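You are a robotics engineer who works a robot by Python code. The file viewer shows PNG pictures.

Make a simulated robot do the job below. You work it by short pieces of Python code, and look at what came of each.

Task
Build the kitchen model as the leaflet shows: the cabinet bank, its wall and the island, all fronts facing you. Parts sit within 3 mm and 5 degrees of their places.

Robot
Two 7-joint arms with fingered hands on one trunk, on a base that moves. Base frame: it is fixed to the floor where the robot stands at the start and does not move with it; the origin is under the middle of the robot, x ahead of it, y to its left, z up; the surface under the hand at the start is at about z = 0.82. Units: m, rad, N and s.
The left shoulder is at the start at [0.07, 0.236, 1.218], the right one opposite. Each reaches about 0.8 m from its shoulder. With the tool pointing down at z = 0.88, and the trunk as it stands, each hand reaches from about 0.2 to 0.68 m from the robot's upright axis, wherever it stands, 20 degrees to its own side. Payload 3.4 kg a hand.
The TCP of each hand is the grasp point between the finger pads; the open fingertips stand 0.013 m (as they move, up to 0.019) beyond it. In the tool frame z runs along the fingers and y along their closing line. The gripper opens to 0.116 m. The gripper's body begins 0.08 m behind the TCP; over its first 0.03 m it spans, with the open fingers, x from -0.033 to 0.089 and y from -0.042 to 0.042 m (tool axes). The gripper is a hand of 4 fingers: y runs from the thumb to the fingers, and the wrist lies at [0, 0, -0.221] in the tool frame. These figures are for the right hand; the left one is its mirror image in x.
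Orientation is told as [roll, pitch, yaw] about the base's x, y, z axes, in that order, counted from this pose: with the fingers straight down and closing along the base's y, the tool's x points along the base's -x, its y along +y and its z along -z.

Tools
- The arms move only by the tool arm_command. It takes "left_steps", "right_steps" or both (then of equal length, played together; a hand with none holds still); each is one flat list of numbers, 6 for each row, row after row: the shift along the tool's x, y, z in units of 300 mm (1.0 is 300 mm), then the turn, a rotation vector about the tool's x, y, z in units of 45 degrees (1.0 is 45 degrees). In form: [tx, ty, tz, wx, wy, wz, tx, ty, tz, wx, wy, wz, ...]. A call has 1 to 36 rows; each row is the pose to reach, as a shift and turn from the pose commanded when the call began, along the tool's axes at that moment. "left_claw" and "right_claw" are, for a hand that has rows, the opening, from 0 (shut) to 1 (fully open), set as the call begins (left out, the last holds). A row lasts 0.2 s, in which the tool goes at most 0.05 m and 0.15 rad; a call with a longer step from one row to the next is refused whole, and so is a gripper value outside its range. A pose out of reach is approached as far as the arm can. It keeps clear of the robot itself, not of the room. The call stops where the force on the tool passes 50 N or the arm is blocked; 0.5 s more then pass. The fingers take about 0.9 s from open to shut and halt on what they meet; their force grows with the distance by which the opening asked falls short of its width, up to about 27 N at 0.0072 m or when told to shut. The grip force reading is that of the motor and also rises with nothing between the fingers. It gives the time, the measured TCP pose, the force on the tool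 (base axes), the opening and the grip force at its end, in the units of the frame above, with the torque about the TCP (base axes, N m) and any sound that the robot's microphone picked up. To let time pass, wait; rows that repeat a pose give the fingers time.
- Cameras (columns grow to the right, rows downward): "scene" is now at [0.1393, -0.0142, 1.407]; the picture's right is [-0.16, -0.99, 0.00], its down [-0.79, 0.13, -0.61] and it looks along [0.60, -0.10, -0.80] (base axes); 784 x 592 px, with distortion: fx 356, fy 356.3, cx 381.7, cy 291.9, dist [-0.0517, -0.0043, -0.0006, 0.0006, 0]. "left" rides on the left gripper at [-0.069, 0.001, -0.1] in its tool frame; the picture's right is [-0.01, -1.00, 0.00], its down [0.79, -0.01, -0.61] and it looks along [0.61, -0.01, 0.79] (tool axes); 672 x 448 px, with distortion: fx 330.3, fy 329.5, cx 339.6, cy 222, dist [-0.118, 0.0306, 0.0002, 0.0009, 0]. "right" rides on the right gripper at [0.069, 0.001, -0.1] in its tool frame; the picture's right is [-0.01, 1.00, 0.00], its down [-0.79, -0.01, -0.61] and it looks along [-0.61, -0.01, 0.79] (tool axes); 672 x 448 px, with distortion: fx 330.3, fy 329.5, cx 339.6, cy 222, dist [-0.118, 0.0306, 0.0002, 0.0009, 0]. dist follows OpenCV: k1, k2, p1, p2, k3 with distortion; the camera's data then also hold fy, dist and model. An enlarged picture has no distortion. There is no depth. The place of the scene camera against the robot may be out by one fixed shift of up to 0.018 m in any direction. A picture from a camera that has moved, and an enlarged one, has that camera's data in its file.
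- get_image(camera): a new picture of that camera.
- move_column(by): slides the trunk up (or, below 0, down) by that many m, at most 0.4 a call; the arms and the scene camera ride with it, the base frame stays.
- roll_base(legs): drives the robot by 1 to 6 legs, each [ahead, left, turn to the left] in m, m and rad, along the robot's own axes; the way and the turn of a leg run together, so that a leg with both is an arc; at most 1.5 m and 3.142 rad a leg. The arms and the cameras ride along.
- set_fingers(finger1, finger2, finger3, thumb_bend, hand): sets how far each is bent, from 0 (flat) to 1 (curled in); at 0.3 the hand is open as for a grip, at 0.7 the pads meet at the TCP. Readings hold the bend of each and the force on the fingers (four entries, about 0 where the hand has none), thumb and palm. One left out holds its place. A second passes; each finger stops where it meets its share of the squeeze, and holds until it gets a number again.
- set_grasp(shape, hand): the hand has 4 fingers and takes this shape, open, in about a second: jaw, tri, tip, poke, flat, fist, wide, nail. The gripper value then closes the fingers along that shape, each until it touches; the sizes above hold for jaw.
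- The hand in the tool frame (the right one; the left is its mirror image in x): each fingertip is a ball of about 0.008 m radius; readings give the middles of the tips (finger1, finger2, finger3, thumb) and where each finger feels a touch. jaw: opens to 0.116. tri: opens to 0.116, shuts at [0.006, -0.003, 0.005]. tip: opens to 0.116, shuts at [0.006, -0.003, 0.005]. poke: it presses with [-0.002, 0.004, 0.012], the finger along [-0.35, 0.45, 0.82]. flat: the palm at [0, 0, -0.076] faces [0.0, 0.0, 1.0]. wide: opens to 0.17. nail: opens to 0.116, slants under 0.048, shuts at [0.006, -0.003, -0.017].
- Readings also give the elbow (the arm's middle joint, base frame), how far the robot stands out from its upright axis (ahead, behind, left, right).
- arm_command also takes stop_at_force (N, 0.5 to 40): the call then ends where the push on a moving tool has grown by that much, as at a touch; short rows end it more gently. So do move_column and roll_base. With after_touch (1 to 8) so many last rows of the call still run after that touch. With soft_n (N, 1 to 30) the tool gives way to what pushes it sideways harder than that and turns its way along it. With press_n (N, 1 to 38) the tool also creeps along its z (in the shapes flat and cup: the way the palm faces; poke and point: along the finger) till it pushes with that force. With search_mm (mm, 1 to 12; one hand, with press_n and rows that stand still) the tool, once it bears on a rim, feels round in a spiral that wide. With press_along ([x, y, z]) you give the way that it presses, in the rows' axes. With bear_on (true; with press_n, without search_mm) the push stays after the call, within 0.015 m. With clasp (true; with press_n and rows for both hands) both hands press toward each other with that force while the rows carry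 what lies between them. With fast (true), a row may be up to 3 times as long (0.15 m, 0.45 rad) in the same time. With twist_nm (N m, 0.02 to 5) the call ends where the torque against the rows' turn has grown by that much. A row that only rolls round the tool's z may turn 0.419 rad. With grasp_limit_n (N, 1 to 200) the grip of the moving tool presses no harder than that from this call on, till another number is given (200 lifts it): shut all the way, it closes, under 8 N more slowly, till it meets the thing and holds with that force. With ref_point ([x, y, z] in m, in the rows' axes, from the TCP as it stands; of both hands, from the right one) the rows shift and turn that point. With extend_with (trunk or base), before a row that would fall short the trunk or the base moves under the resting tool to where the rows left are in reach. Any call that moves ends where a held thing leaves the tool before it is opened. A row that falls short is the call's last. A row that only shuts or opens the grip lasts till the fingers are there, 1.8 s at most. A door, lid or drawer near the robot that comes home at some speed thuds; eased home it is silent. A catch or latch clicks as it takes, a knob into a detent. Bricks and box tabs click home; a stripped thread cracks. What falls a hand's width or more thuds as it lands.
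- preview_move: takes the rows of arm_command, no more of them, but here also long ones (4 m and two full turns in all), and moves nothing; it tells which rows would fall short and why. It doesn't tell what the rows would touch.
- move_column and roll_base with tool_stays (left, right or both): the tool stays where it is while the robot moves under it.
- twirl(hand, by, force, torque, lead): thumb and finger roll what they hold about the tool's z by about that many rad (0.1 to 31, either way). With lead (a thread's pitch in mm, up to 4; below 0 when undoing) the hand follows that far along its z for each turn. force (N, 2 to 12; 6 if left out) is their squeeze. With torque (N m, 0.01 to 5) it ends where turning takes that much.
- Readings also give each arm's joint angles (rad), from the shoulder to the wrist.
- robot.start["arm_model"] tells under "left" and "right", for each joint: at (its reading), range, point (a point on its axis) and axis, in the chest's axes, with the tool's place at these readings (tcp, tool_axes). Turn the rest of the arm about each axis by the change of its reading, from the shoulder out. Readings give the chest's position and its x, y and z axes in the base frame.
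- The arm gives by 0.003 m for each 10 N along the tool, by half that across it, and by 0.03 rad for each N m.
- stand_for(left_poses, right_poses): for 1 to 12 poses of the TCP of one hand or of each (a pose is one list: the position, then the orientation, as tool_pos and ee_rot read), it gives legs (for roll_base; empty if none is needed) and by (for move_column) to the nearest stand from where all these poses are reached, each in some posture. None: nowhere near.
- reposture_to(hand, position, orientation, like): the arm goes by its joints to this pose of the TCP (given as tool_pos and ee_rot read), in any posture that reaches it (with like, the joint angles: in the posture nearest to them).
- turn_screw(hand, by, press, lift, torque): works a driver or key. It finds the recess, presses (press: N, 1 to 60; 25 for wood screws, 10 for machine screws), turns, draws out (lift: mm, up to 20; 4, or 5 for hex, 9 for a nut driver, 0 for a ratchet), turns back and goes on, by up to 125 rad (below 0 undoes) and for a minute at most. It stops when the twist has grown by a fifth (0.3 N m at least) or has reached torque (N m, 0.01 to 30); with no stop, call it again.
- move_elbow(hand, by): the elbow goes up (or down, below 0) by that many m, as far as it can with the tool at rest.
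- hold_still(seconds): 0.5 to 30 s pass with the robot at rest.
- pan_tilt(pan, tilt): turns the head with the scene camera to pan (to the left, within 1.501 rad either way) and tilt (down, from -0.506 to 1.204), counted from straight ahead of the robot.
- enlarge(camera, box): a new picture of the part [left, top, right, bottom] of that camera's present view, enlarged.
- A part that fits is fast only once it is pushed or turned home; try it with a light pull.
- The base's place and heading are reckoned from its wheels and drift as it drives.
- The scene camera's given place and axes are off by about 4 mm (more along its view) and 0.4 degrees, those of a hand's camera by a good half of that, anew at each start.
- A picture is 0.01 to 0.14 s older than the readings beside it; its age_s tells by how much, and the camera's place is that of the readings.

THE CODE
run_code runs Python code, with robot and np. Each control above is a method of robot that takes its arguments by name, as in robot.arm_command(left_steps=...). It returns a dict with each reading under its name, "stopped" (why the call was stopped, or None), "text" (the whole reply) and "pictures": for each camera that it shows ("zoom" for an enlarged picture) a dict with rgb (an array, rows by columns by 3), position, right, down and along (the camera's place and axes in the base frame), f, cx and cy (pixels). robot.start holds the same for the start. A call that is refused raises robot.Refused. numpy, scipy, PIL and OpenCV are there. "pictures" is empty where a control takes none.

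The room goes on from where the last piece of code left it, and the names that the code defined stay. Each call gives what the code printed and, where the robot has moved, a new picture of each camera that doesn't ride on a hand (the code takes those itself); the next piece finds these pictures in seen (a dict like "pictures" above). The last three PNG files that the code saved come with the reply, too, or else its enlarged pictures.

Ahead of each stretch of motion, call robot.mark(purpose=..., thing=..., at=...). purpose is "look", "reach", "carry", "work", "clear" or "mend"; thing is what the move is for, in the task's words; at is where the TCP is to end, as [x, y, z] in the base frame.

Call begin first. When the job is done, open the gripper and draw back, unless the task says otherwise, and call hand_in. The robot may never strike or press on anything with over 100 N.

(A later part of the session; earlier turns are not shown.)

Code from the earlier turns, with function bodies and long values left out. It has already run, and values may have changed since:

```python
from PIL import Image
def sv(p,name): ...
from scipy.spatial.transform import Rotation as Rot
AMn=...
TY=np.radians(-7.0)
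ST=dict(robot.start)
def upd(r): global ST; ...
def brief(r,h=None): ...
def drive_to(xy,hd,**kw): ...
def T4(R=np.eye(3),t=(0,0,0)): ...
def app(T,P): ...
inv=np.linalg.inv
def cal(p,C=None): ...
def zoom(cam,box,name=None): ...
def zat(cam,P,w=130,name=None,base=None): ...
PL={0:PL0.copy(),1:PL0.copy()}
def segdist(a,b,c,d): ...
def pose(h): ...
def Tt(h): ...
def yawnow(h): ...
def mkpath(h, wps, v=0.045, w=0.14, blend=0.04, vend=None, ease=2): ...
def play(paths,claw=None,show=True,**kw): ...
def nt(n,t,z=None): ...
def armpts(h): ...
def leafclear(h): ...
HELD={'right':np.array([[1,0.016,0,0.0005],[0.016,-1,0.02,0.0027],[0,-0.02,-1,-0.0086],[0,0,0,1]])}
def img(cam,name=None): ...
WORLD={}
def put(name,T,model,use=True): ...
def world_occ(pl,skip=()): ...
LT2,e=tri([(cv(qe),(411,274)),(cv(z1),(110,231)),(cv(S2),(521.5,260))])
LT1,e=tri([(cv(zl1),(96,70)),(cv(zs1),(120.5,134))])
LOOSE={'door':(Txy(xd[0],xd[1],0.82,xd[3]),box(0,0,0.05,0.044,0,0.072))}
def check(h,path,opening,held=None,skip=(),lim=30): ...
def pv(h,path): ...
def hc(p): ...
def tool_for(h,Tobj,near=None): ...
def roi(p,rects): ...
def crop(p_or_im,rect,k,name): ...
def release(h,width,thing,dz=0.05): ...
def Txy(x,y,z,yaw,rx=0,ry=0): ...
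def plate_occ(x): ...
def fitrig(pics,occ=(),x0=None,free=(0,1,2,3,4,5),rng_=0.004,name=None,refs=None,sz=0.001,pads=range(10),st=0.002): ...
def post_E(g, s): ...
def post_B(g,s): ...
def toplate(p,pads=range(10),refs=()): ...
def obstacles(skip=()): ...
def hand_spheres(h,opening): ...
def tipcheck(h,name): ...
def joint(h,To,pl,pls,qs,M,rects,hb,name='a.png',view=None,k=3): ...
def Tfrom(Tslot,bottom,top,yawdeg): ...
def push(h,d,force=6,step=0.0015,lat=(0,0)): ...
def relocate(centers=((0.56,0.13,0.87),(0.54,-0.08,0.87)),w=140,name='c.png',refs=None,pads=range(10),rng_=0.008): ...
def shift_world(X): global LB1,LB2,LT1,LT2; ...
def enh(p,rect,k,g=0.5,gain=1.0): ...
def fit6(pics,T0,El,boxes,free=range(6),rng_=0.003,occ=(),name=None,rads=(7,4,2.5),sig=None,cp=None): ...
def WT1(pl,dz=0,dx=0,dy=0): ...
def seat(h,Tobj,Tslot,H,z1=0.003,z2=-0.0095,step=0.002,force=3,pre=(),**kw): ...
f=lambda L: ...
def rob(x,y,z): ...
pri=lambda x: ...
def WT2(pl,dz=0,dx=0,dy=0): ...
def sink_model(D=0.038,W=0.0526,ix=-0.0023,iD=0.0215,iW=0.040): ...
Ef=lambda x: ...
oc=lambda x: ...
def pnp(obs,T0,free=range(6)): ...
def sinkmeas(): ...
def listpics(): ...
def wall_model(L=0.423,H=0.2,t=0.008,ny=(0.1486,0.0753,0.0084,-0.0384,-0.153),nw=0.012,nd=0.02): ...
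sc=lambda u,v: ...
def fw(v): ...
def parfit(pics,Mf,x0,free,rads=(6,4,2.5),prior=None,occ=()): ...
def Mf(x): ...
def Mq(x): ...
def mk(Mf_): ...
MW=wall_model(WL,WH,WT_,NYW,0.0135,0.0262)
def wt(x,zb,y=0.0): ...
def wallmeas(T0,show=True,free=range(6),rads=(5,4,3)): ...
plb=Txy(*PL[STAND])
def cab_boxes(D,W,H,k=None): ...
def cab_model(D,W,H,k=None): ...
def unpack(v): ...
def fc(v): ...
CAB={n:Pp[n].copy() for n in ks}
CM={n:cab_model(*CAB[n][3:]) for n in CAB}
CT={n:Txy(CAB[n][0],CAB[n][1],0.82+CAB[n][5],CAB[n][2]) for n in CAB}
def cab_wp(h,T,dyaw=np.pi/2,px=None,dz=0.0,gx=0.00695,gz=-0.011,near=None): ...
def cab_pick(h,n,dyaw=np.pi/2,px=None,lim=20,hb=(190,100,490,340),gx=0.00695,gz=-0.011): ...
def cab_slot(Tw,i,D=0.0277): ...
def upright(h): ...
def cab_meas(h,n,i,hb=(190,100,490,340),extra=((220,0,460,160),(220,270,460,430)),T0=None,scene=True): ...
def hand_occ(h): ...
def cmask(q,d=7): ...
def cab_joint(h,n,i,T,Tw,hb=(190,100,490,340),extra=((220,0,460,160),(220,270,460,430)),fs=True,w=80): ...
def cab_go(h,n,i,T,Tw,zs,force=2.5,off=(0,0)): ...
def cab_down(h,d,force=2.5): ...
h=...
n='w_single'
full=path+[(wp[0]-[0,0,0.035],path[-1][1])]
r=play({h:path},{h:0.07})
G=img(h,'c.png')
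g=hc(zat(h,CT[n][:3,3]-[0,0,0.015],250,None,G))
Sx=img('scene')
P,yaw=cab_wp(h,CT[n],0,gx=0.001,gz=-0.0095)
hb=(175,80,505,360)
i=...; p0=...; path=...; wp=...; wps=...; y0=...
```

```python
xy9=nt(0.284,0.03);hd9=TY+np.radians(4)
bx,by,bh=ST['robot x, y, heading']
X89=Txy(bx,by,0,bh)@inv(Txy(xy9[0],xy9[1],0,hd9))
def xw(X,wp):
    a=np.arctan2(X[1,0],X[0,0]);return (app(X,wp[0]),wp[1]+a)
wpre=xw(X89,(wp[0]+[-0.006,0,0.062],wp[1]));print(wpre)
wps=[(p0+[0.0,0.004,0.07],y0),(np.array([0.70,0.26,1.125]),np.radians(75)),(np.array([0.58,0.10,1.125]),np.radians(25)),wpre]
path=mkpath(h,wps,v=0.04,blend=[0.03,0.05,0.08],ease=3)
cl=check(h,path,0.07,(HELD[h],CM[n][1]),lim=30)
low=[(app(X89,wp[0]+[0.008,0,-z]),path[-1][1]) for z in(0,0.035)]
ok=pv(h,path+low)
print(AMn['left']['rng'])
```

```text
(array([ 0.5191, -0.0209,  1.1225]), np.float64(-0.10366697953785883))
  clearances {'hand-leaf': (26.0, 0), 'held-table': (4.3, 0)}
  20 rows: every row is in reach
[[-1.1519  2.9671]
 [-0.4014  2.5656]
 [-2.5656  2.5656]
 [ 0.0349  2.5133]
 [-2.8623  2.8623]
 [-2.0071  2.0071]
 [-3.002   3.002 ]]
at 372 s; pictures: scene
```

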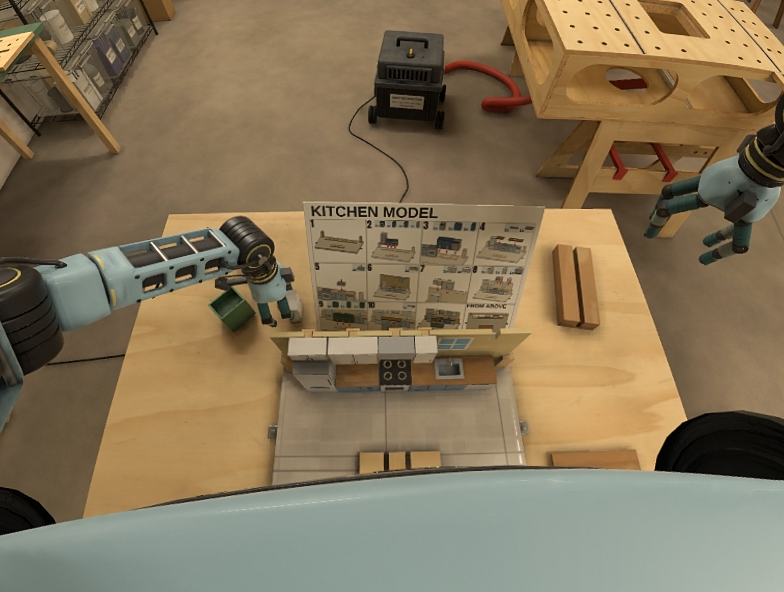

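```python
robot.mark(purpose="carry",thing="single wall cabinet",at=[float(v) for v in wp[0]+[0.008,0,-0.035]])
r=play({h:path})
if not r['stopped']:
    Sx=img('scene');ZG={k:zat('scene',LOOSE[k][0][:3,3]+[0,0,0.035],70,None,Sx) for k in('g1','g2')}
    r=drive_to(xy9,hd9);brief(r,h);STAND=9;PL[9]=PL[8].copy();plb=Txy(*PL[9])
    X=relocate(centers=(app(plb,np.array([0,0.13,0.1])),app(plb,np.array([0,-0.0,0.1]))),w=140,name='c.png',pads=range(7,10),refs=['fridge','wt1','wt2','stove','postL','postR','wall']);shift_world(X);print(PL[STAND])
    plb=Txy(*PL[9]);sv(ZG['g1'],'a.png');sv(ZG['g2'],'b.png')
```

```text
left pos [ 0.5206 -0.0203  1.122 ] rot [ 0.1  0.1 -5.7] F [-0.3, 0.5, -1.0] open 0.0707 gf 5.5 elb [0.5981, 0.2778, 1.3639] q [1.408, -0.063, -1.669, 1.822, -1.752, 1.524, 0.267]
t 376.6 stopped None base [0.257, 0.0994, -0.038] chest [0.2586, 0.0955, 1.4114] {'left_touch': [None, [0.019, 0.0238, 0.0083], [0.0192, -0.0259, 0.0083], None], "left joints allow a turn about the tool's z of": [3.142, -2.967]}
left pos [ 0.5477 -0.1305  1.1221] rot [-0.1  0.2 -6.5] F [-0.4, -0.4, 0.4] open 0.0707 gf 5.6 elb [0.6311, 0.1662, 1.3629] q [1.408, -0.063, -1.669, 1.822, -1.752, 1.524, 0.267]
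t 378.4 stopped None base [0.2844, -0.0037, -0.059] chest [0.2878, -0.0099, 1.4101] {'left_touch': [None, [0.0186, 0.0239, 0.0084], [0.0191, -0.0249, 0.0081], None]}
  n [0, 0, 382, 449] med [None, None, 0.45, 0.45]
  rig d(mm,mrad) [-2.45  0.87  0.   -3.38  0.    0.  ]
[ 0.5423  0.0268  0.8462 -0.1305]
at 378 s; pictures: scene, c.png, a.png, b.png
```

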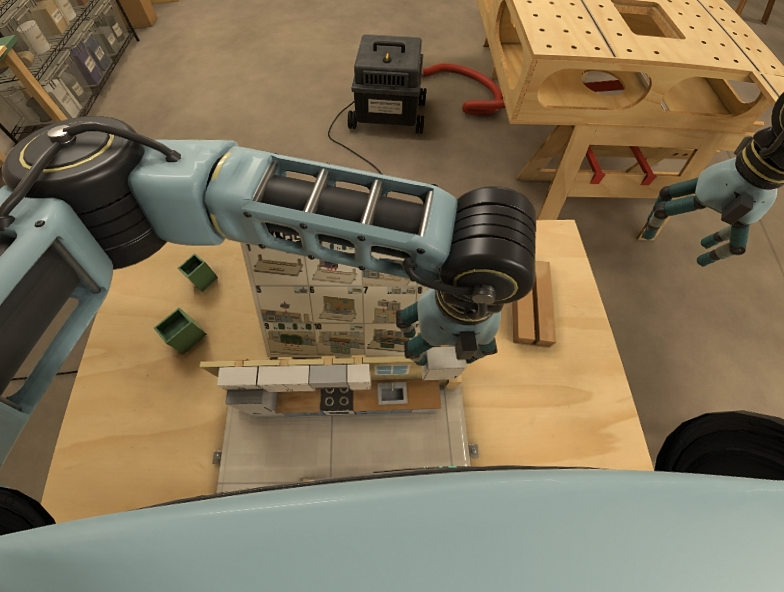

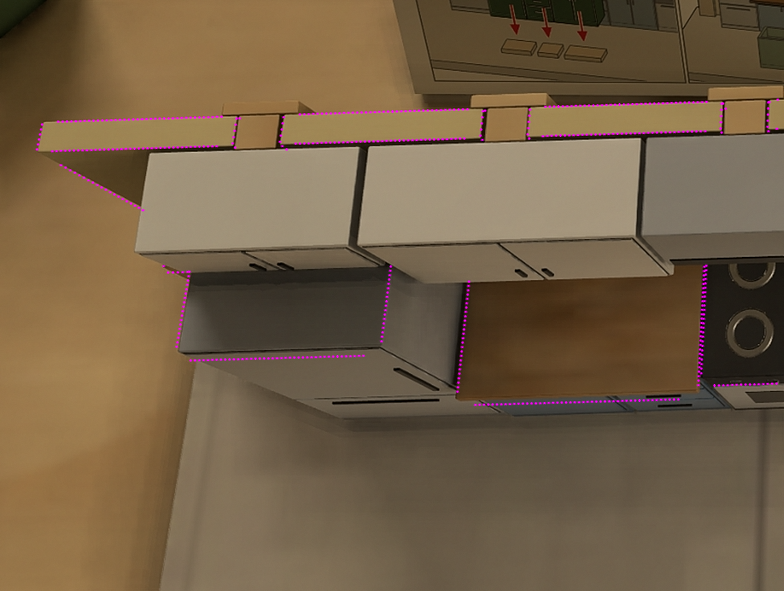

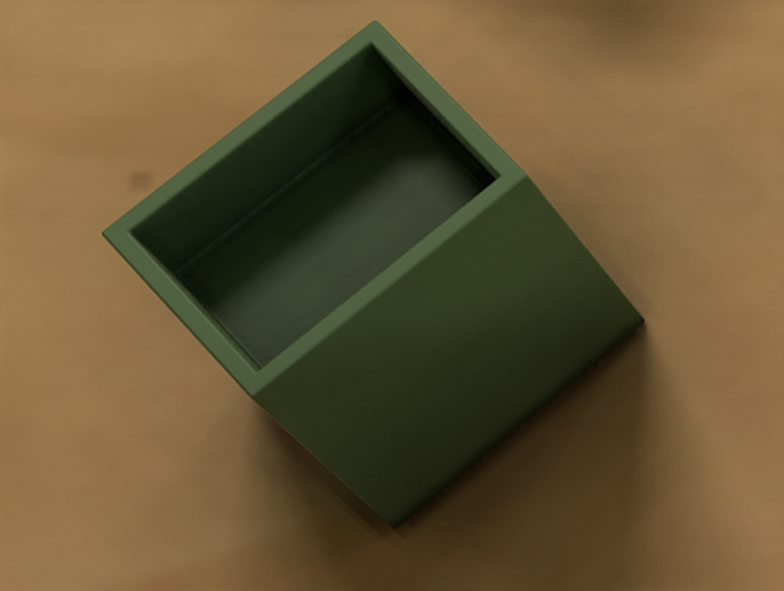

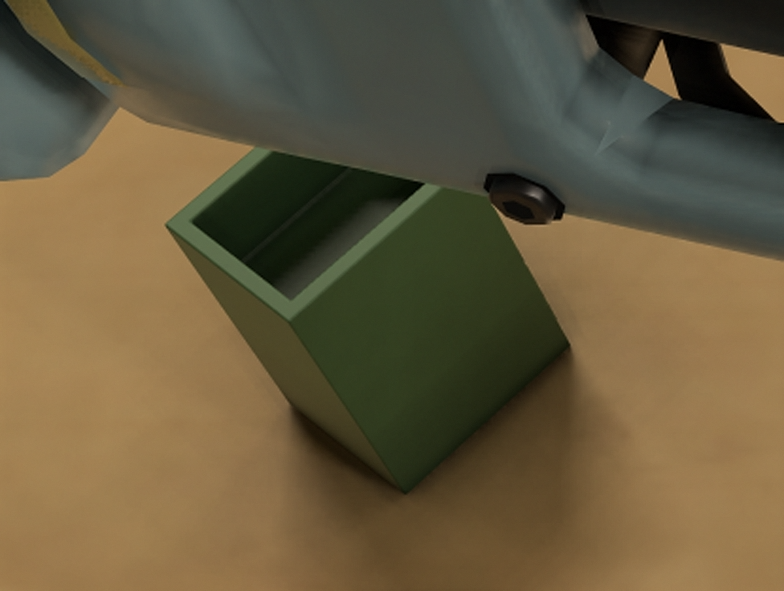

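```python
Twb=plb@WORLD['wall']['T']
X=relocate(centers=(app(plb,np.array([0,0.13,0.1])),app(plb,np.array([0,-0.04,0.07]))),w=140,name='c.png',pads=range(7,10),refs=['fridge','wt1','wt2','stove'],rng_=0.004);shift_world(X);print(PL[STAND])
plb=Txy(*PL[9]);Sx=img('scene')
PW=[cmask(cal(zat('scene',app(plb,np.array([0.02,y,0.17])),150,None,Sx))) for y in(0.12,-0.08)]
Et=MW[0][MW[0][:,:,2].min(1)>-0.03]
Twb=fit6(PW,Twb,Et,MW[1],free=(0,1,5),rng_=0.002,occ=world_occ(PL[STAND],('wall',)));Tn=inv(plb)@Twb;print(Tn)
for k in('w_small','w_big','hood','w_narrow'):WORLD[k]['T']=Tn@inv(WORLD['wall']['T'])@WORLD[k]['T']
WORLD['wall']['T']=Tn
g=hc(zoom(h,hb));T=fit6([g],Tt(h)@HELD[h],*CM[n],rng_=0.0016,name='a.png',sig=(0.003,0.003,0.003,0.08,0.08,0.03));HELD[h]=inv(Tt(h))@T;print(HELD[h])
wp=tool_for(h,cab_slot(Twb,i,0.028)@T4(t=(-0.007,0,0.026+0.009)),0);print(wp,pose(h)[0])
path=mkpath(h,[(wp[0]+[-0.004,0,0.03],wp[1],wp[2]),wp],v=0.022,blend=0.015,vend=0.01,ease=1)
cl=check(h,path,0.07,(HELD[h],CM[n][1]),lim=30);ok=pv(h,path)
```

```text
n [0, 0, 163, 266] med [None, None, 0.43, 0.7]
  rig d(mm,mrad) [1.94 0.12 0.   2.62 0.   0.  ]
[ 0.5443  0.0269  0.8462 -0.1279]
  n [210, 145] med|r| 0.29 px
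  fit6 d(mm) [ 0.04 -0.11  0.  ] rot(deg) [ 0.    0.   -0.02]
[[ 1.     -0.0015 -0.0018  0.0306]
 [ 0.0015  1.     -0.0017 -0.0001]
 [ 0.0018  0.0017  1.      0.1823]
 [ 0.      0.      0.      1.    ]]
  n [223] med|r| 0.40 px
  fit6 d(mm) [0.5  0.02 0.05] rot(deg) [ 1.16  0.21 -0.07]
[[-1.     -0.006  -0.0036  0.0202]
 [-0.006   0.9998 -0.0203  0.0002]
 [ 0.0037 -0.0203 -0.9998 -0.0025]
 [ 0.      0.      0.      1.    ]]
(array([ 0.5494, -0.1283,  1.0605]), np.float64(-0.12037132702697875), array([-0.0191, -0.0031, -0.0001])) [ 0.5477 -0.1305  1.1221]
  clearances {'held-wall5': (7.8, 4), 'held-wall6': (7.8, 4), 'held-wall': (7.8, 4), 'hand-wall5': (19.7, 4), 'hand-wall6': (21.6, 4)}
  5 rows: every row is in reach
at 378 s; pictures: scene, c.png, a.png
```

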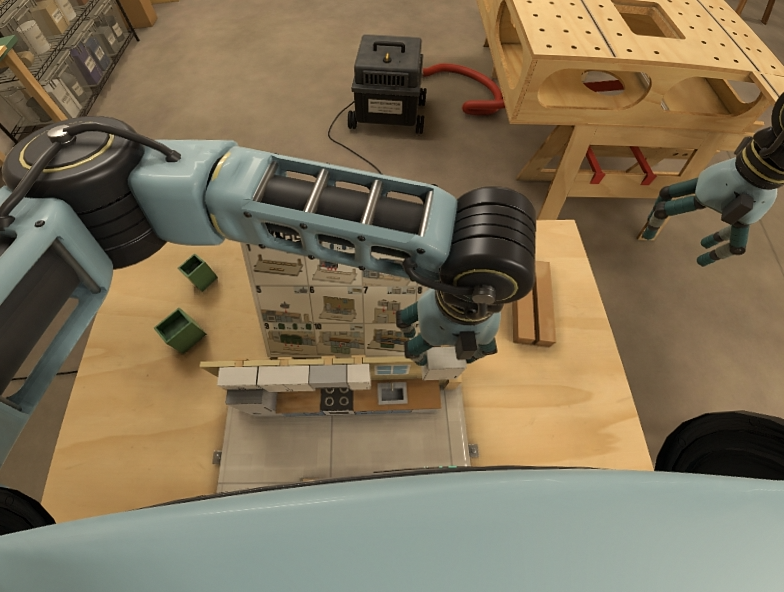

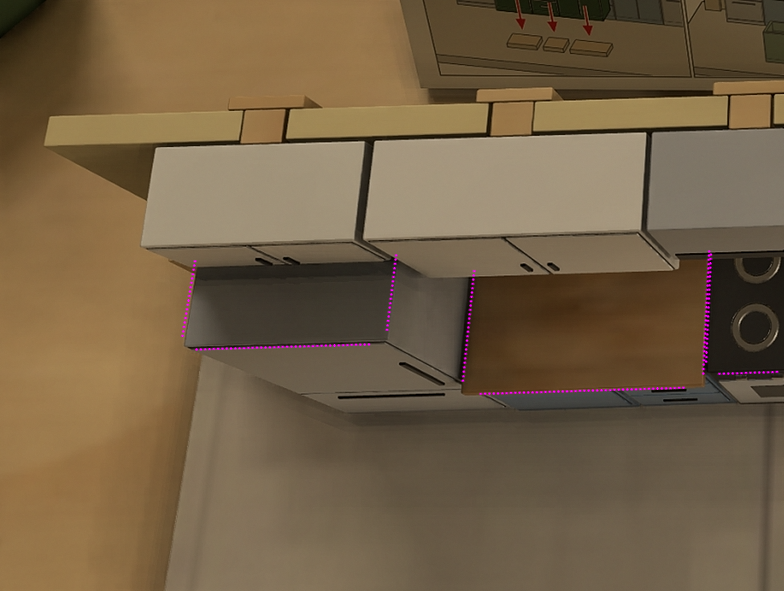

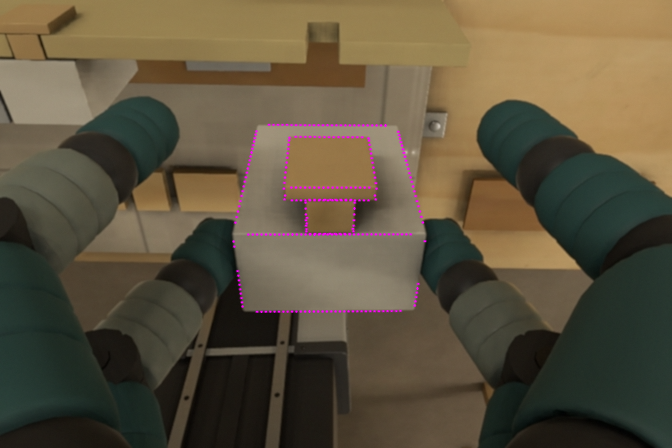

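```python
r=play({h:path});ex=((130,60,400,240),(280,60,550,240))
T,Tw=cab_meas(h,n,i,hb=hb,extra=ex,scene=False);T,Tw=cab_joint(h,n,i,T,Tw,hb=hb,extra=ex,w=90)
```

```text
left pos [ 0.5496 -0.1265  1.0616] rot [-1.  -0.5 -7. ] F [-0.4, 0.7, -0.6] open 0.0707 gf 5.8 elb [0.6251, 0.1693, 1.3402] q [1.325, -0.056, -1.798, 1.773, -1.871, 1.403, 0.243]
t 379.8 stopped None base [0.2844, -0.0036, -0.059] chest [0.287, -0.0083, 1.4097] {'left_touch': [None, [0.0191, 0.024, 0.0074], [0.0186, -0.0256, 0.0075], None], "left joints allow a turn about the tool's z of": [3.142, -3.142]}
  n [197] med|r| 0.54 px
  fit6 d(mm) [ 0. -0. -0.] rot(deg) [ 0.  0. -0.]
  n [154, 209, 137] med|r| 0.26 px
  fit6 d(mm) [-1.15  1.   -4.43] rot(deg) [ 0.   0.  -0.1]
  hook bottom vs seated (mm) [-5.65  0.85 40.53] origin [-5.72  0.82 40.48] rot deg [ 0.09 -0.15 -0.05]
  n [28, 83, 224] med|r| 0.42 px
  fit6 d(mm) [-0.56  1.22  0.  ] rot(deg) [0. 0. 0.]
  n [358, 463, 394, 166, 190, 163] med [0.33, 0.49, 0.47, 0.28, 0.7, 0.23]
  joint [-1.4 -0.1 -1.9  2.3  4.3  1.8 15.2  0.1 -0.   0.3  0.4 -0.1  0. ]
  hook bottom vs seated (mm) [-6.97  0.81 38.28] origin [-6.92  0.7  38.31] rot deg [0.23 0.1  0.03]
at 380 s; pictures: scene, a.png, b.png
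```

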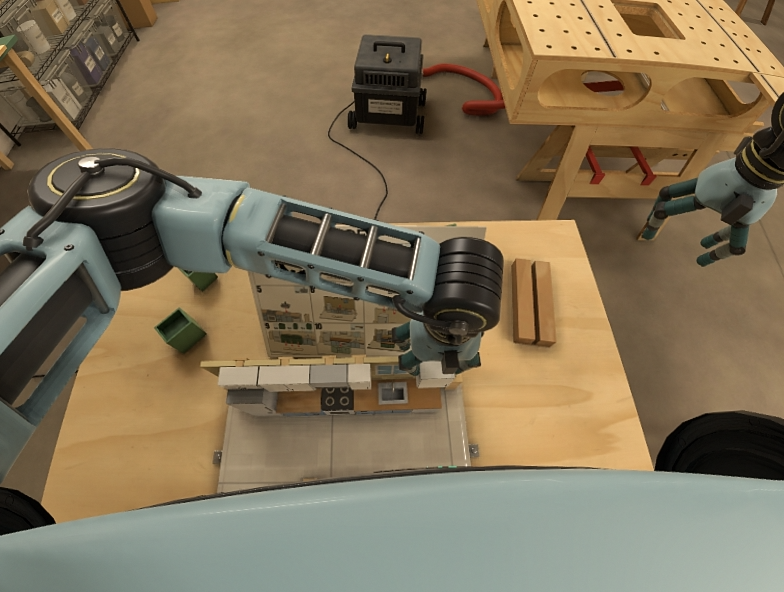

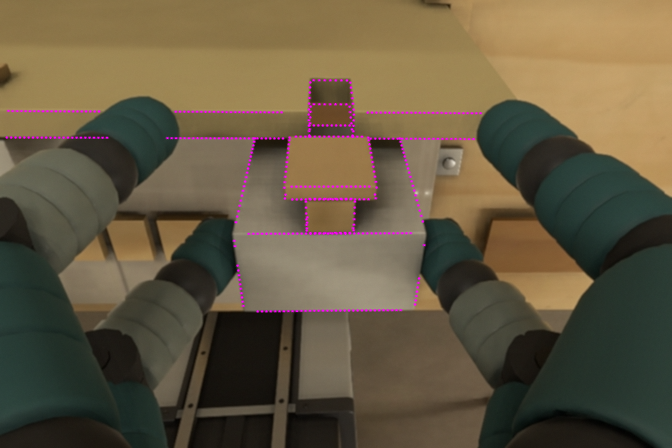

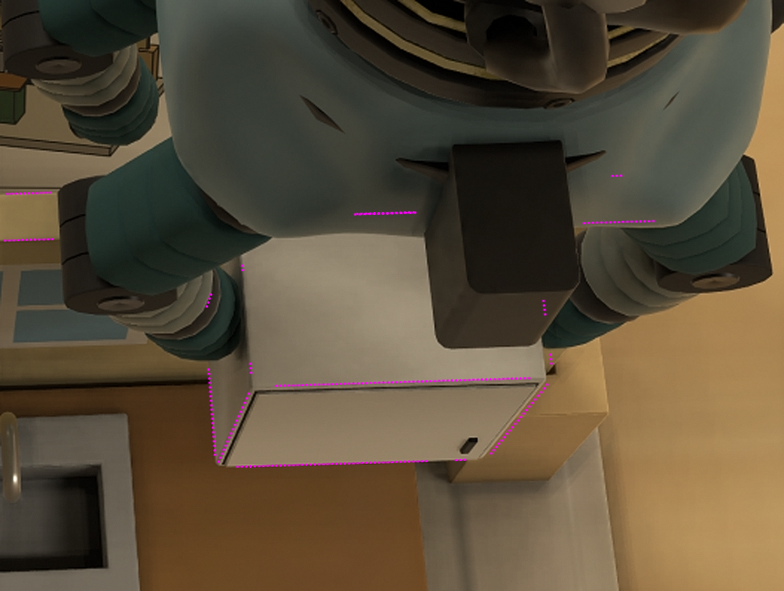

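```python
CM[n]=cab_model(0.028,CAB[n][4]+0.0006,CAB[n][5]+0.0003)
g=hc(zoom(h,hb));T=fit6([g],T,*CM[n],rng_=0,rads=(6,4,3));
T=fit6([g],Tt(h)@T4(HELD[h][:3,:3],(0.0202,0.0002,-0.0025)),*CM[n],rng_=0,rads=(5,3,2.5));print(inv(Tt(h))@T)
P=[g]+[hc(zoom(h,b)) for b in ex];oc=[(T,b) for b in CM[n][1]]
for dz in(0,-0.002,-0.004):
    Tw=fit6(P,Twb@T4(t=(0,0,dz)),Et,MW[1],free=(0,1,5),rng_=0.003,occ=oc);Rr=inv(cab_slot(Tw,i,0.028))@T;print(dz,Rr[:3,3]*1000)
    q=cmask(cal(zat('scene',T[:3,3],90)));qq=[q]+[cmask(cal(zat('scene',app(Twb,np.array([0,y,0])),130))) for y in(-0.05,0.13)]
    Tws=fit6(qq,Twb,Et,MW[1],free=(0,1),rng_=0.002,occ=world_occ(PL[STAND],('wall',))+oc,sig=(0.002,0.002,1,1,1,1))
    Ts=fit6([q],Tws@inv(Tw)@T,*CM[n],free=(0,1),rng_=0.002,rads=(6,4,3),name={0:'a.png',-0.002:'b.png',-0.004:'c.png'}[dz]);print('   scene says',(inv(cab_slot(Tws,i,0.028))@Ts)[:3,3]*1000)
```

```text
n [215] med|r| 0.48 px
  fit6 d(mm) [1.49 0.12 1.87] rot(deg) [ 0.11 -0.69 -0.17]
  n [211] med|r| 0.35 px
  fit6 d(mm) [-0.02 -0.02 -0.07] rot(deg) [ 0.17 -0.81 -0.22]
[[-0.9999 -0.008   0.0063  0.0202]
 [-0.0082  0.9996 -0.0255  0.0002]
 [-0.0061 -0.0256 -0.9997 -0.0024]
 [ 0.      0.      0.      1.    ]]
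  n [150, 224, 148] med|r| 0.60 px
  fit6 d(mm) [0.64 0.99 0.  ] rot(deg) [0.   0.   0.02]
0 [-7.6837  0.8717 36.0015]
  n [27, 170, 225] med|r| 0.37 px
  fit6 d(mm) [-0.59  1.2   0.  ] rot(deg) [0. 0. 0.]
  n [160] med|r| 0.53 px
  fit6 d(mm) [-0.09 -0.1   0.  ] rot(deg) [0.   0.   0.75]
   scene says [-7.7714  0.7755 35.9998]
  n [149, 217, 148] med|r| 0.45 px
  fit6 d(mm) [-0.06  1.05  0.  ] rot(deg) [ 0.    0.   -0.08]
-0.002 [-6.717   0.7692 38.0015]
  n [28, 170, 225] med|r| 0.38 px
  fit6 d(mm) [-0.59  1.2   0.  ] rot(deg) [0. 0. 0.]
  n [156] med|r| 0.58 px
  fit6 d(mm) [-1.46  0.24  0.  ] rot(deg) [0.   0.   0.75]
   scene says [-8.1752  1.0128 37.985 ]
  n [154, 211, 139] med|r| 0.27 px
  fit6 d(mm) [-0.94  1.03  0.  ] rot(deg) [ 0.    0.   -0.11]
-0.004 [-5.7641  0.7796 40.0015]
  n [27, 169, 225] med|r| 0.37 px
  fit6 d(mm) [-0.59  1.2   0.  ] rot(deg) [0. 0. 0.]
  n [151] med|r| 0.77 px
  fit6 d(mm) [-2.7   0.52  0.  ] rot(deg) [0.  0.  1.5]
   scene says [-8.4611  1.308  39.9716]
at 380 s; pictures: a.png, b.png, c.png
```

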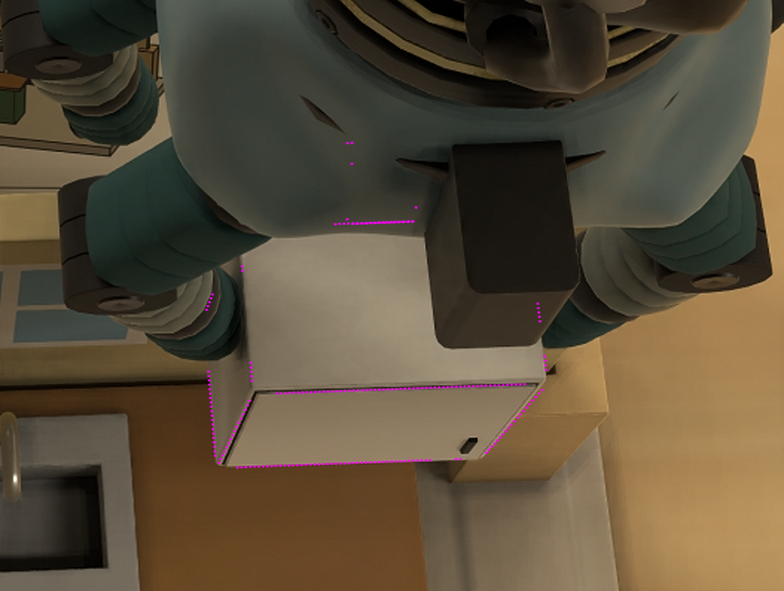

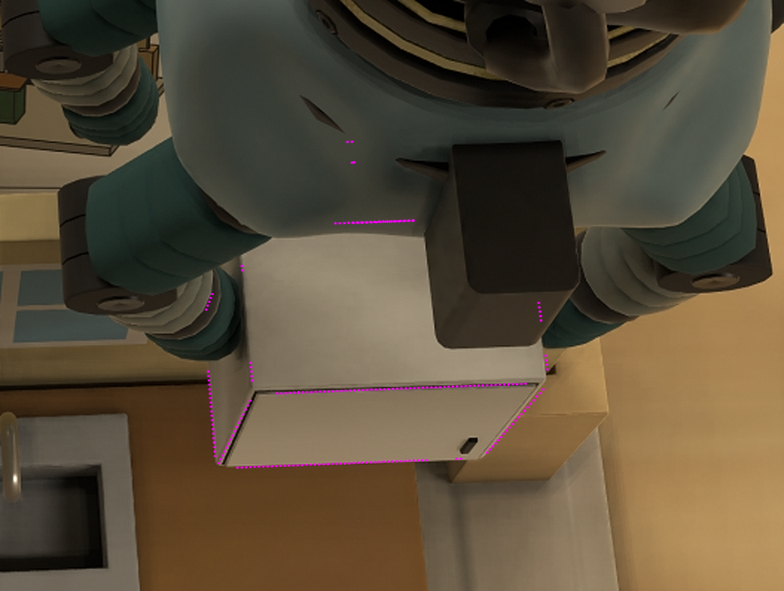

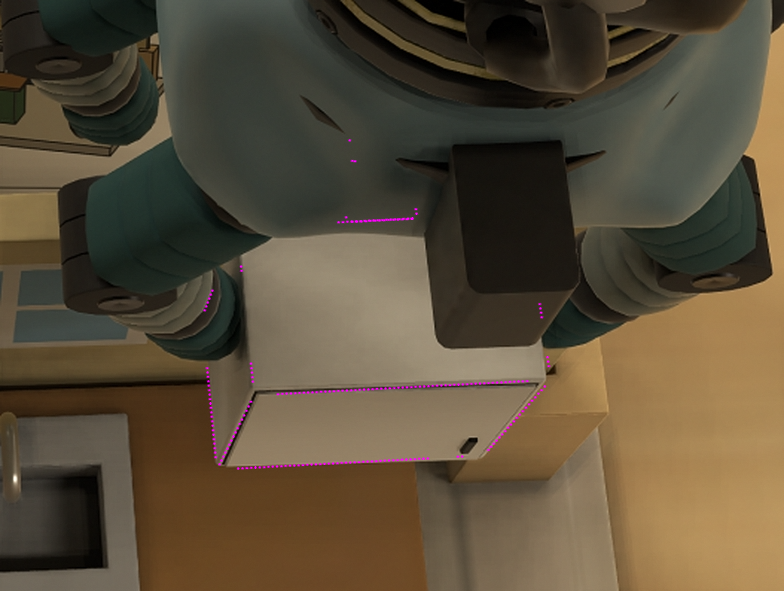

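```python
T=T@T4(Rot.from_rotvec([0,0.005,0]).as_matrix())
Tw=fit6(P,Twb@T4(t=(0,0,-0.0011)),Et,MW[1],free=(0,1,5),rng_=0.003,occ=oc);Rr=inv(cab_slot(Tw,i,0.028))@T;print(Rr[:3,3]*1000,np.degrees(Rot.from_matrix(Rr[:3,:3]).as_rotvec()))
HELD[h]=inv(Tt(h))@T
r=cab_go(h,n,i,T,Tw,[0.032,0.0295,0.027,0.025,0.023,0.0205,0.018],off=(0,0.0))
T,Tw=cab_meas(h,n,i,hb=hb,extra=ex,scene=False)
g=hc(zoom(h,(270,120,400,250)))
im=np.clip(g['rgb'].astype(float)*1.5,0,255).astype(np.uint8);Image.fromarray(im).save('c.png')
```

```text
n [152, 216, 147] med|r| 0.63 px
  fit6 d(mm) [0.31 1.04 0.  ] rot(deg) [ 0.    0.   -0.06]
[-7.1508  0.791  37.1015] [ 0.3967 -0.4277 -0.2066]
left pos [ 0.5564 -0.1282  1.0425] rot [-1.5  0.1 -6.5] F [0.1, 0.9, -1.3] open 0.0707 gf 5.3 elb [0.6241, 0.1697, 1.3257] q [1.293, -0.054, -1.824, 1.721, -1.892, 1.36, 0.209]
t 381.8 stopped None base [0.2844, -0.0036, -0.059] chest [0.2869, -0.008, 1.4097] {'left_touch': [None, [0.0186, 0.024, 0.0089], [0.0188, -0.0247, 0.0077], None], "left joints allow a turn about the tool's z of": [3.142, -3.316]}
sank 19.1 of 19.2 [0.0, 5.4, 5.5, 0.0, 0.1, 0.0]
  n [166] med|r| 0.37 px
  fit6 d(mm) [ 0.11  0.11 -0.25] rot(deg) [-0.5   0.52 -0.25]
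  n [130, 148, 117] med|r| 0.38 px
  fit6 d(mm) [-1.44  0.78 -3.35] rot(deg) [ 0.    0.   -0.18]
  hook bottom vs seated (mm) [ 1.54 -0.12 19.97] origin [ 1.84  0.11 20.19] rot deg [-0.62  0.66  0.18]
at 382 s; pictures: scene, a.png, c.png
```

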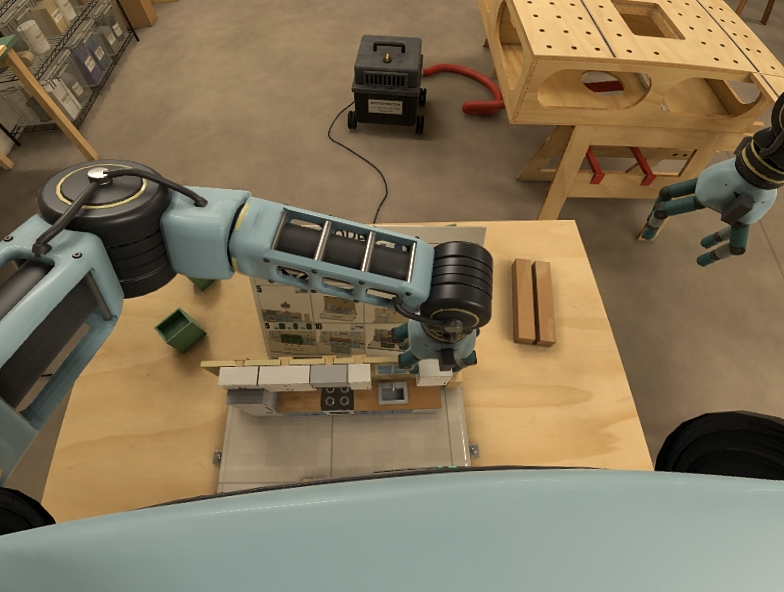

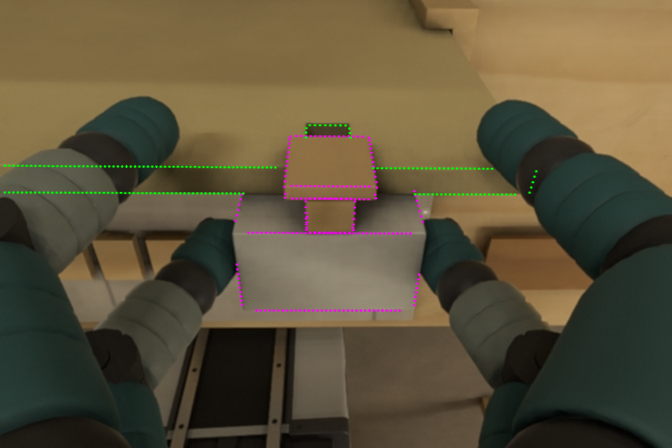

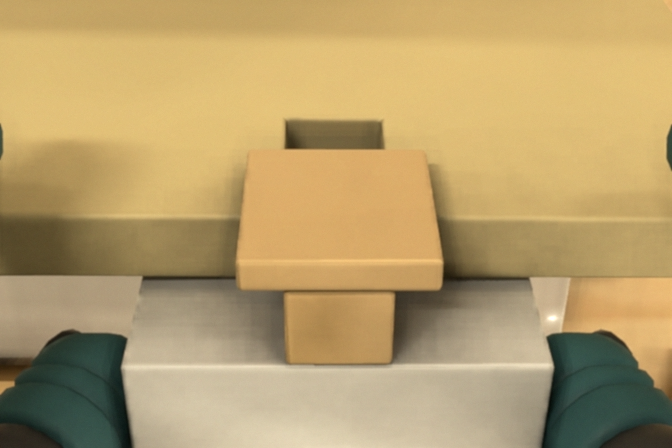

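```python
r=cab_down(h,0.020)
g=hc(zoom(h,(270,150,400,280)))
im=np.clip(g['rgb'].astype(float)*1.5,0,255).astype(np.uint8);Image.fromarray(im).save('c.png')
T,Tw=cab_meas(h,n,i,hb=hb,extra=((130,100,400,280),(280,100,550,280)),scene=False)
```

```text
left pos [ 0.5569 -0.1284  1.0241] rot [-1.5  0.1 -6.5] F [-0.7, 0.9, 0.4] open 0.0707 gf 5.9 elb [0.6205, 0.1728, 1.3236] q [1.267, -0.063, -1.855, 1.688, -1.916, 1.33, 0.201]
t 383.7 stopped stopped in row 6 (left hand): the force on the tool changed by as much as was asked; the commanded pose now lies on the row's line, as far along as the tool got base [0.2844, -0.0036, -0.059] chest [0.2871, -0.0081, 1.4097] {'left_touch': [None, [0.0194, 0.0238, 0.0086], [0.0187, -0.0251, 0.0074], None], "left joints allow a turn about the tool's z of": [3.142, -3.316], 'stopped in row 6 (left hand)': "the force on the tool changed by as much as was asked; the commanded pose now lies on the row's line, as far along as the tool got"}
sank 18.4 of 20.0
  n [158] med|r| 0.26 px
  fit6 d(mm) [-0.56  0.04  0.09] rot(deg) [ 0.84 -1.46 -0.06]
  n [144, 157, 125] med|r| 0.31 px
  fit6 d(mm) [3.88 0.82 2.65] rot(deg) [ 0.    0.   -0.11]
  hook bottom vs seated (mm) [-3.36  0.07 -3.84] origin [-3.72 -0.05 -4.11] rot deg [ 0.21 -0.8   0.06]
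at 384 s; pictures: scene, c.png, a.png
```

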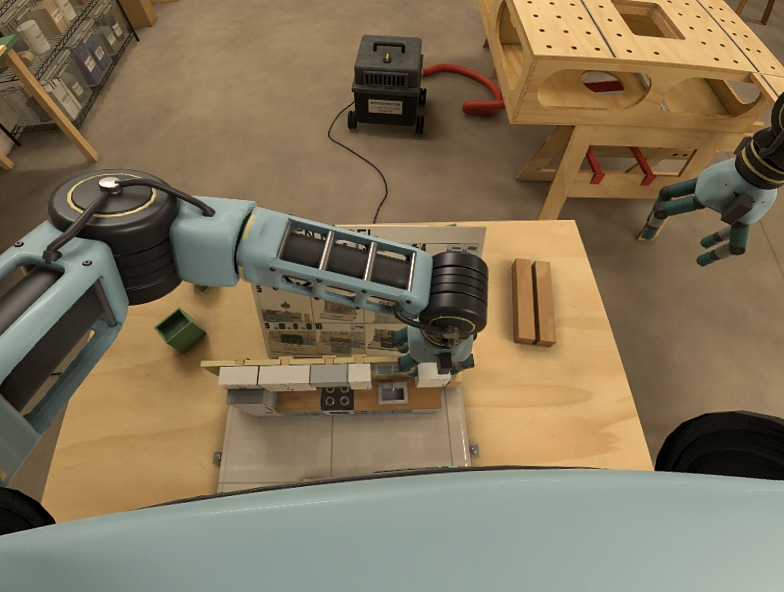

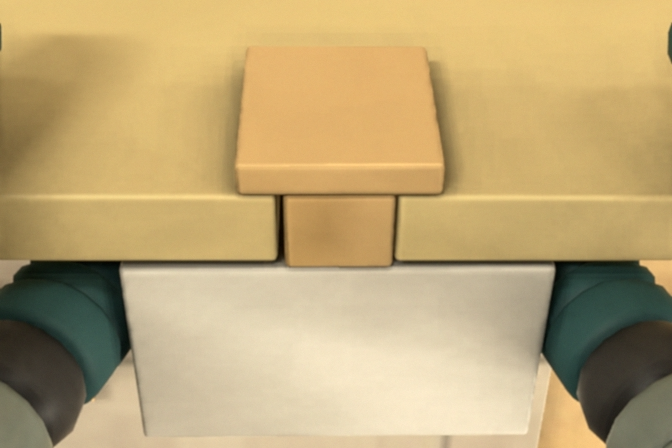

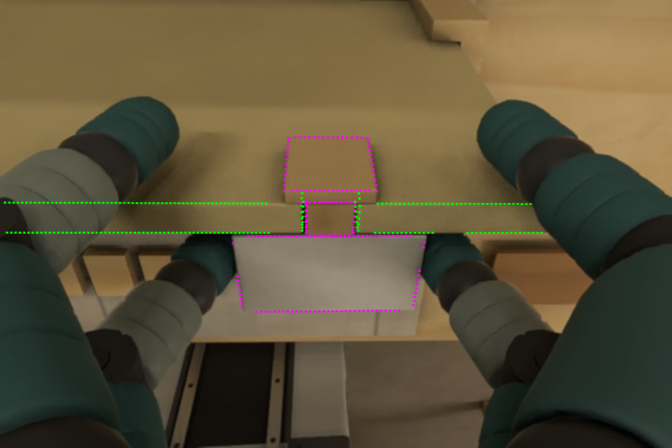

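```python
r=release(h,0.076,"single wall cabinet");put(n,cab_slot(WORLD['wall']['T'],i,0.028),CM[n],use=False);print(r['left_fingertips'])
g=hc(zoom(h,(270,150,400,280)));sv(g,'c.png')
print(LOOSE['g2'],LOOSE['g3'])
c2=LOOSE['g2'][0][:2,3];c3=LOOSE['g3'][0][:2,3];DZ=0.11
y2=np.radians(133.5-90);y3=np.radians(187)
PL2=np.r_[c2-0.019*np.array([np.cos(y2),np.sin(y2)]),0.93+DZ];PR3=np.r_[c3,0.93+DZ]
p0,_=pose('left');y0=yawnow('left')
pathL=mkpath('left',[(p0+[0,0,0.055],y0),(np.array([0.63,0.14,1.10]),np.radians(10)),(np.array([0.76,0.30,1.10]),np.radians(35)),(PL2,y2)],blend=[0.025,0.1,0.08],vend=0.02)
check('left',pathL,0.07,lim=40);pv('left',pathL+[(PL2-[0,0,0.046],pathL[-1][1])])
p0,_=pose('right');print(p0,yawnow('right'))
pathR=mkpath('right',[(np.array([0.82,-0.40,1.15]),np.radians(175)),(PR3+[0,-0.02,0.05],y3),(PR3,y3)],v=0.03,blend=[0.08,0.03],vend=0.015)
check('right',pathR,0.07,lim=60);pv('right',pathR+[(PR3-[0,0,0.046],pathR[-1][1])])
```

```text
[[-0.0181, 0.0475, 0.0044], [0.0187, 0.0473, 0.0049], [0.019, -0.0464, 0.0054], [-0.0189, -0.0456, 0.0046]]
(array([[ 0.7265, -0.6871,  0.    ,  0.8807],
       [ 0.6871,  0.7265,  0.    ,  0.3326],
       [ 0.    ,  0.    ,  1.    ,  0.82  ],
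       [ 0.    ,  0.    ,  0.    ,  1.    ]]), (array([-0.0185, -0.0247,  0.    ]), array([0.0185, 0.0247, 0.071 ]))) (array([[ 0.9932, -0.1162,  0.    ,  0.8667],
       [ 0.1162,  0.9932,  0.    , -0.2593],
       [ 0.    ,  0.    ,  1.    ,  0.82  ],
       [ 0.    ,  0.    ,  0.    ,  1.    ]]), (array([-0.0263, -0.0247,  0.    ]), array([0.0263, 0.0247, 0.0703])))
  clearances {'hand-wall': (19.0, 0), 'hand-wall5': (5.8, 0), 'hand-wall6': (4.9, 0), 'hand-w_single': (10.0, 0), 'hand-w_single1': (30.5, 0), 'hand-w_single2': (25.3, 0)}
  19 rows: every row is in reach
[ 0.6403 -0.5103  1.1508] 2.425
  clearances {}
  17 rows: every row is in reach
at 385 s; pictures: scene, c.png
```

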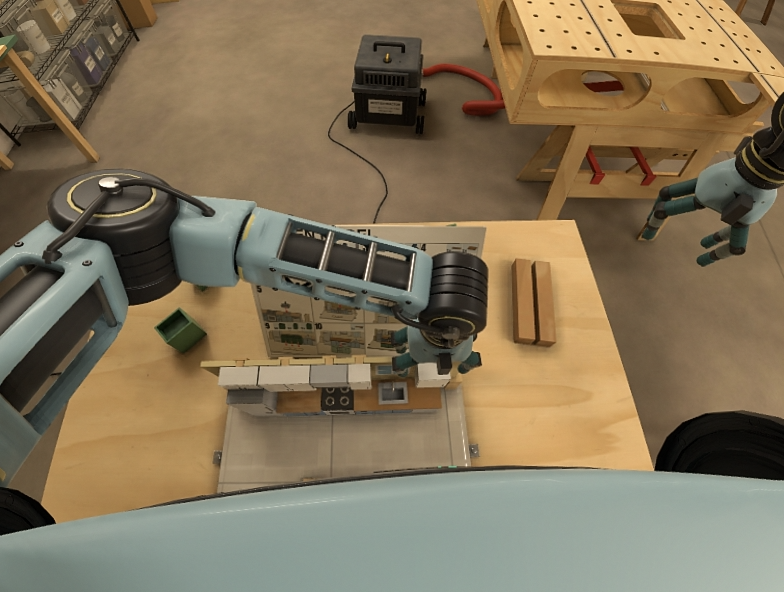

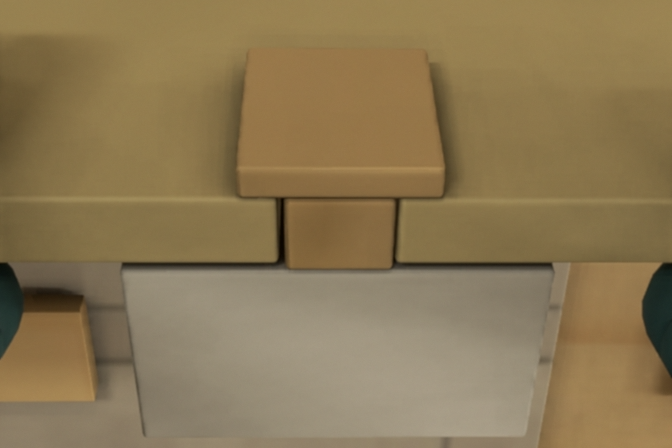

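```python
robot.mark(purpose="reach",thing="island cabinets",at=[float(c3[0]),float(c3[1]),0.885])
r=play({'left':pathL,'right':pathR},{'right':0.07})
print(armpts('right')[[1,3,5]],leafclear('right'),leafclear('left'))
for hh in('right','left'):
    p=armpts(hh);print(hh,'after sinking: hover',segdist(p[3]-[0,0,DZ],p[5]-[0,0,DZ],LT1,LT2),'grasp',segdist(p[3]-[0,0,DZ+0.025],p[5]-[0,0,DZ+0.046],LT1,LT2))
GR=img('right','a.png');GL=img('left','b.png')
Sx=img('scene');zat('scene',app(plb,np.array([0.0,0,0.15])),290,'c.png',Sx);
```

```text
left pos [0.8676 0.3183 1.0396] rot [ 0.  -0.2 43.4] F [0.8, 0.4, 0.1] open 0.0764 gf 0.0 elb [0.585, 0.3879, 1.362] q [1.367, 0.789, -1.723, 1.077, -1.562, 1.234, -0.461]
right pos [ 0.8659 -0.259   1.041 ] rot [   0.1   -0.2 -173.2] F [0.8, 0.0, 0.7] open 0.0691 gf 0.0 elb [0.5717, -0.343, 1.3025] q [1.087, 0.419, -1.11, 0.93, -2.068, 1.497, -1.318]
t 390.0 stopped None base [0.2844, -0.0036, -0.059] chest [0.2897, -0.0047, 1.4095] {"left joints allow a turn about the tool's z of": [2.443, -3.491], "right joints allow a turn about the tool's z of": [4.538, -1.571]}
[[ 0.3431 -0.2437  1.4098]
 [ 0.5742 -0.3445  1.2999]
 [ 0.8644 -0.2586  1.2635]] 0.193 0.244
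right after sinking: hover 0.08797014558952522 grasp 0.055156365860434896
left after sinking: hover 0.1804926785328088 grasp 0.1690318416830987
at 390 s; pictures: scene, a.png, b.png, c.png
```

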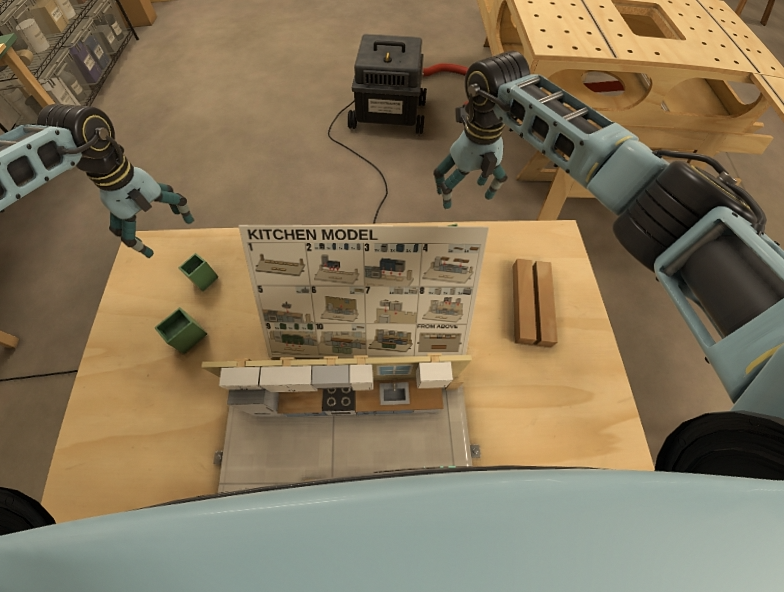

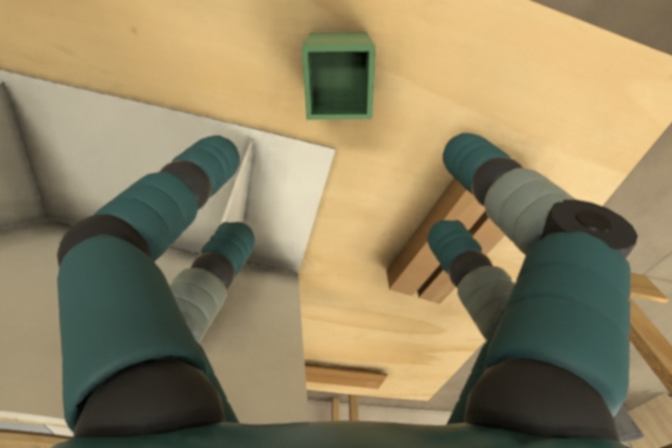

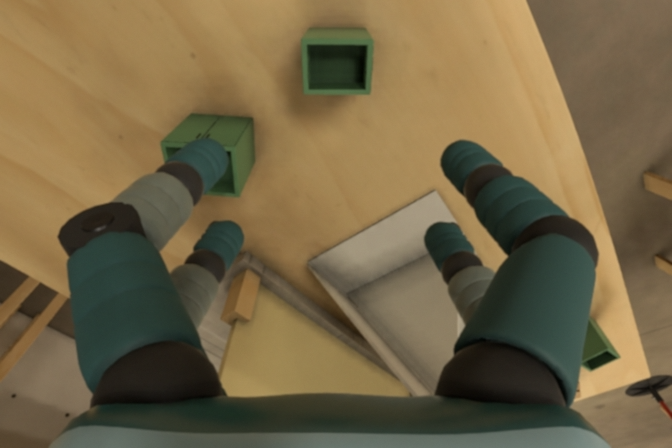

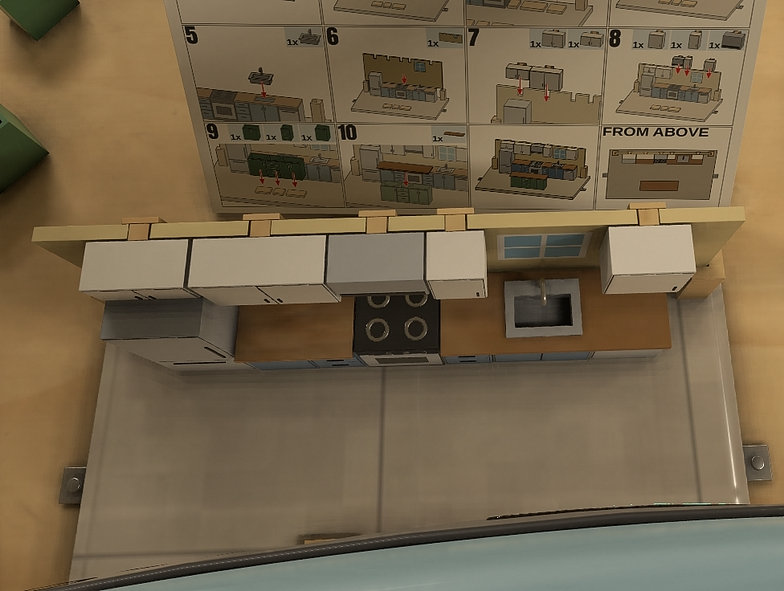

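```python
r=upd(robot.move_elbow(hand='right',by=0.09));brief(r,'right')
p=armpts('right');DZ=0.10;c_=segdist(p[3]-[0,0,DZ+0.045],p[5]-[0,0,DZ+0.056],LT1,LT2);print(p[[3,5]],'grasp clearance',c_)
if c_>0.066:
    r=upd(robot.move_column(by=-DZ));brief(r);print(leafclear('right'),leafclear('left'))
    GR=img('right','a.png');GL=img('left','b.png')
```

```text
right pos [ 0.8664 -0.258   1.0419] rot [  -0.2    0.1 -173. ] F [-0.1, -0.9, 1.0] open 0.0691 gf 0.0 elb [0.5961, -0.3447, 1.3863] q [1.552, 0.408, -2.114, 0.939, -1.237, 1.117, -1.29]
t 391.6 stopped None base [0.2844, -0.0036, -0.059] chest [0.2895, -0.0042, 1.4056] {}
[[ 0.5982 -0.3435  1.3861]
 [ 0.8641 -0.2594  1.263 ]] grasp clearance 0.07787729962009403
left pos [0.869  0.3175 0.942 ] rot [-0.1 -0.2 43.5] F [-0.3, 0.2, -0.3] open 0.0764 gf 0.0 elb [0.5834, 0.3892, 1.2636] q [1.368, 0.787, -1.735, 1.075, -1.555, 1.227, -0.459]
right pos [ 0.8667 -0.2588  0.9409] rot [  -0.2    0.  -173. ] F [1.0, 0.1, 0.6] open 0.0691 gf 0.0 elb [0.5949, -0.3415, 1.292] q [1.538, 0.405, -2.105, 0.929, -1.246, 1.115, -1.292]
t 393.5 stopped None base [0.2844, -0.0036, -0.059] chest [0.2887, -0.004, 1.3113] {}
0.123 0.184
at 394 s; pictures: scene, a.png, b.png
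```

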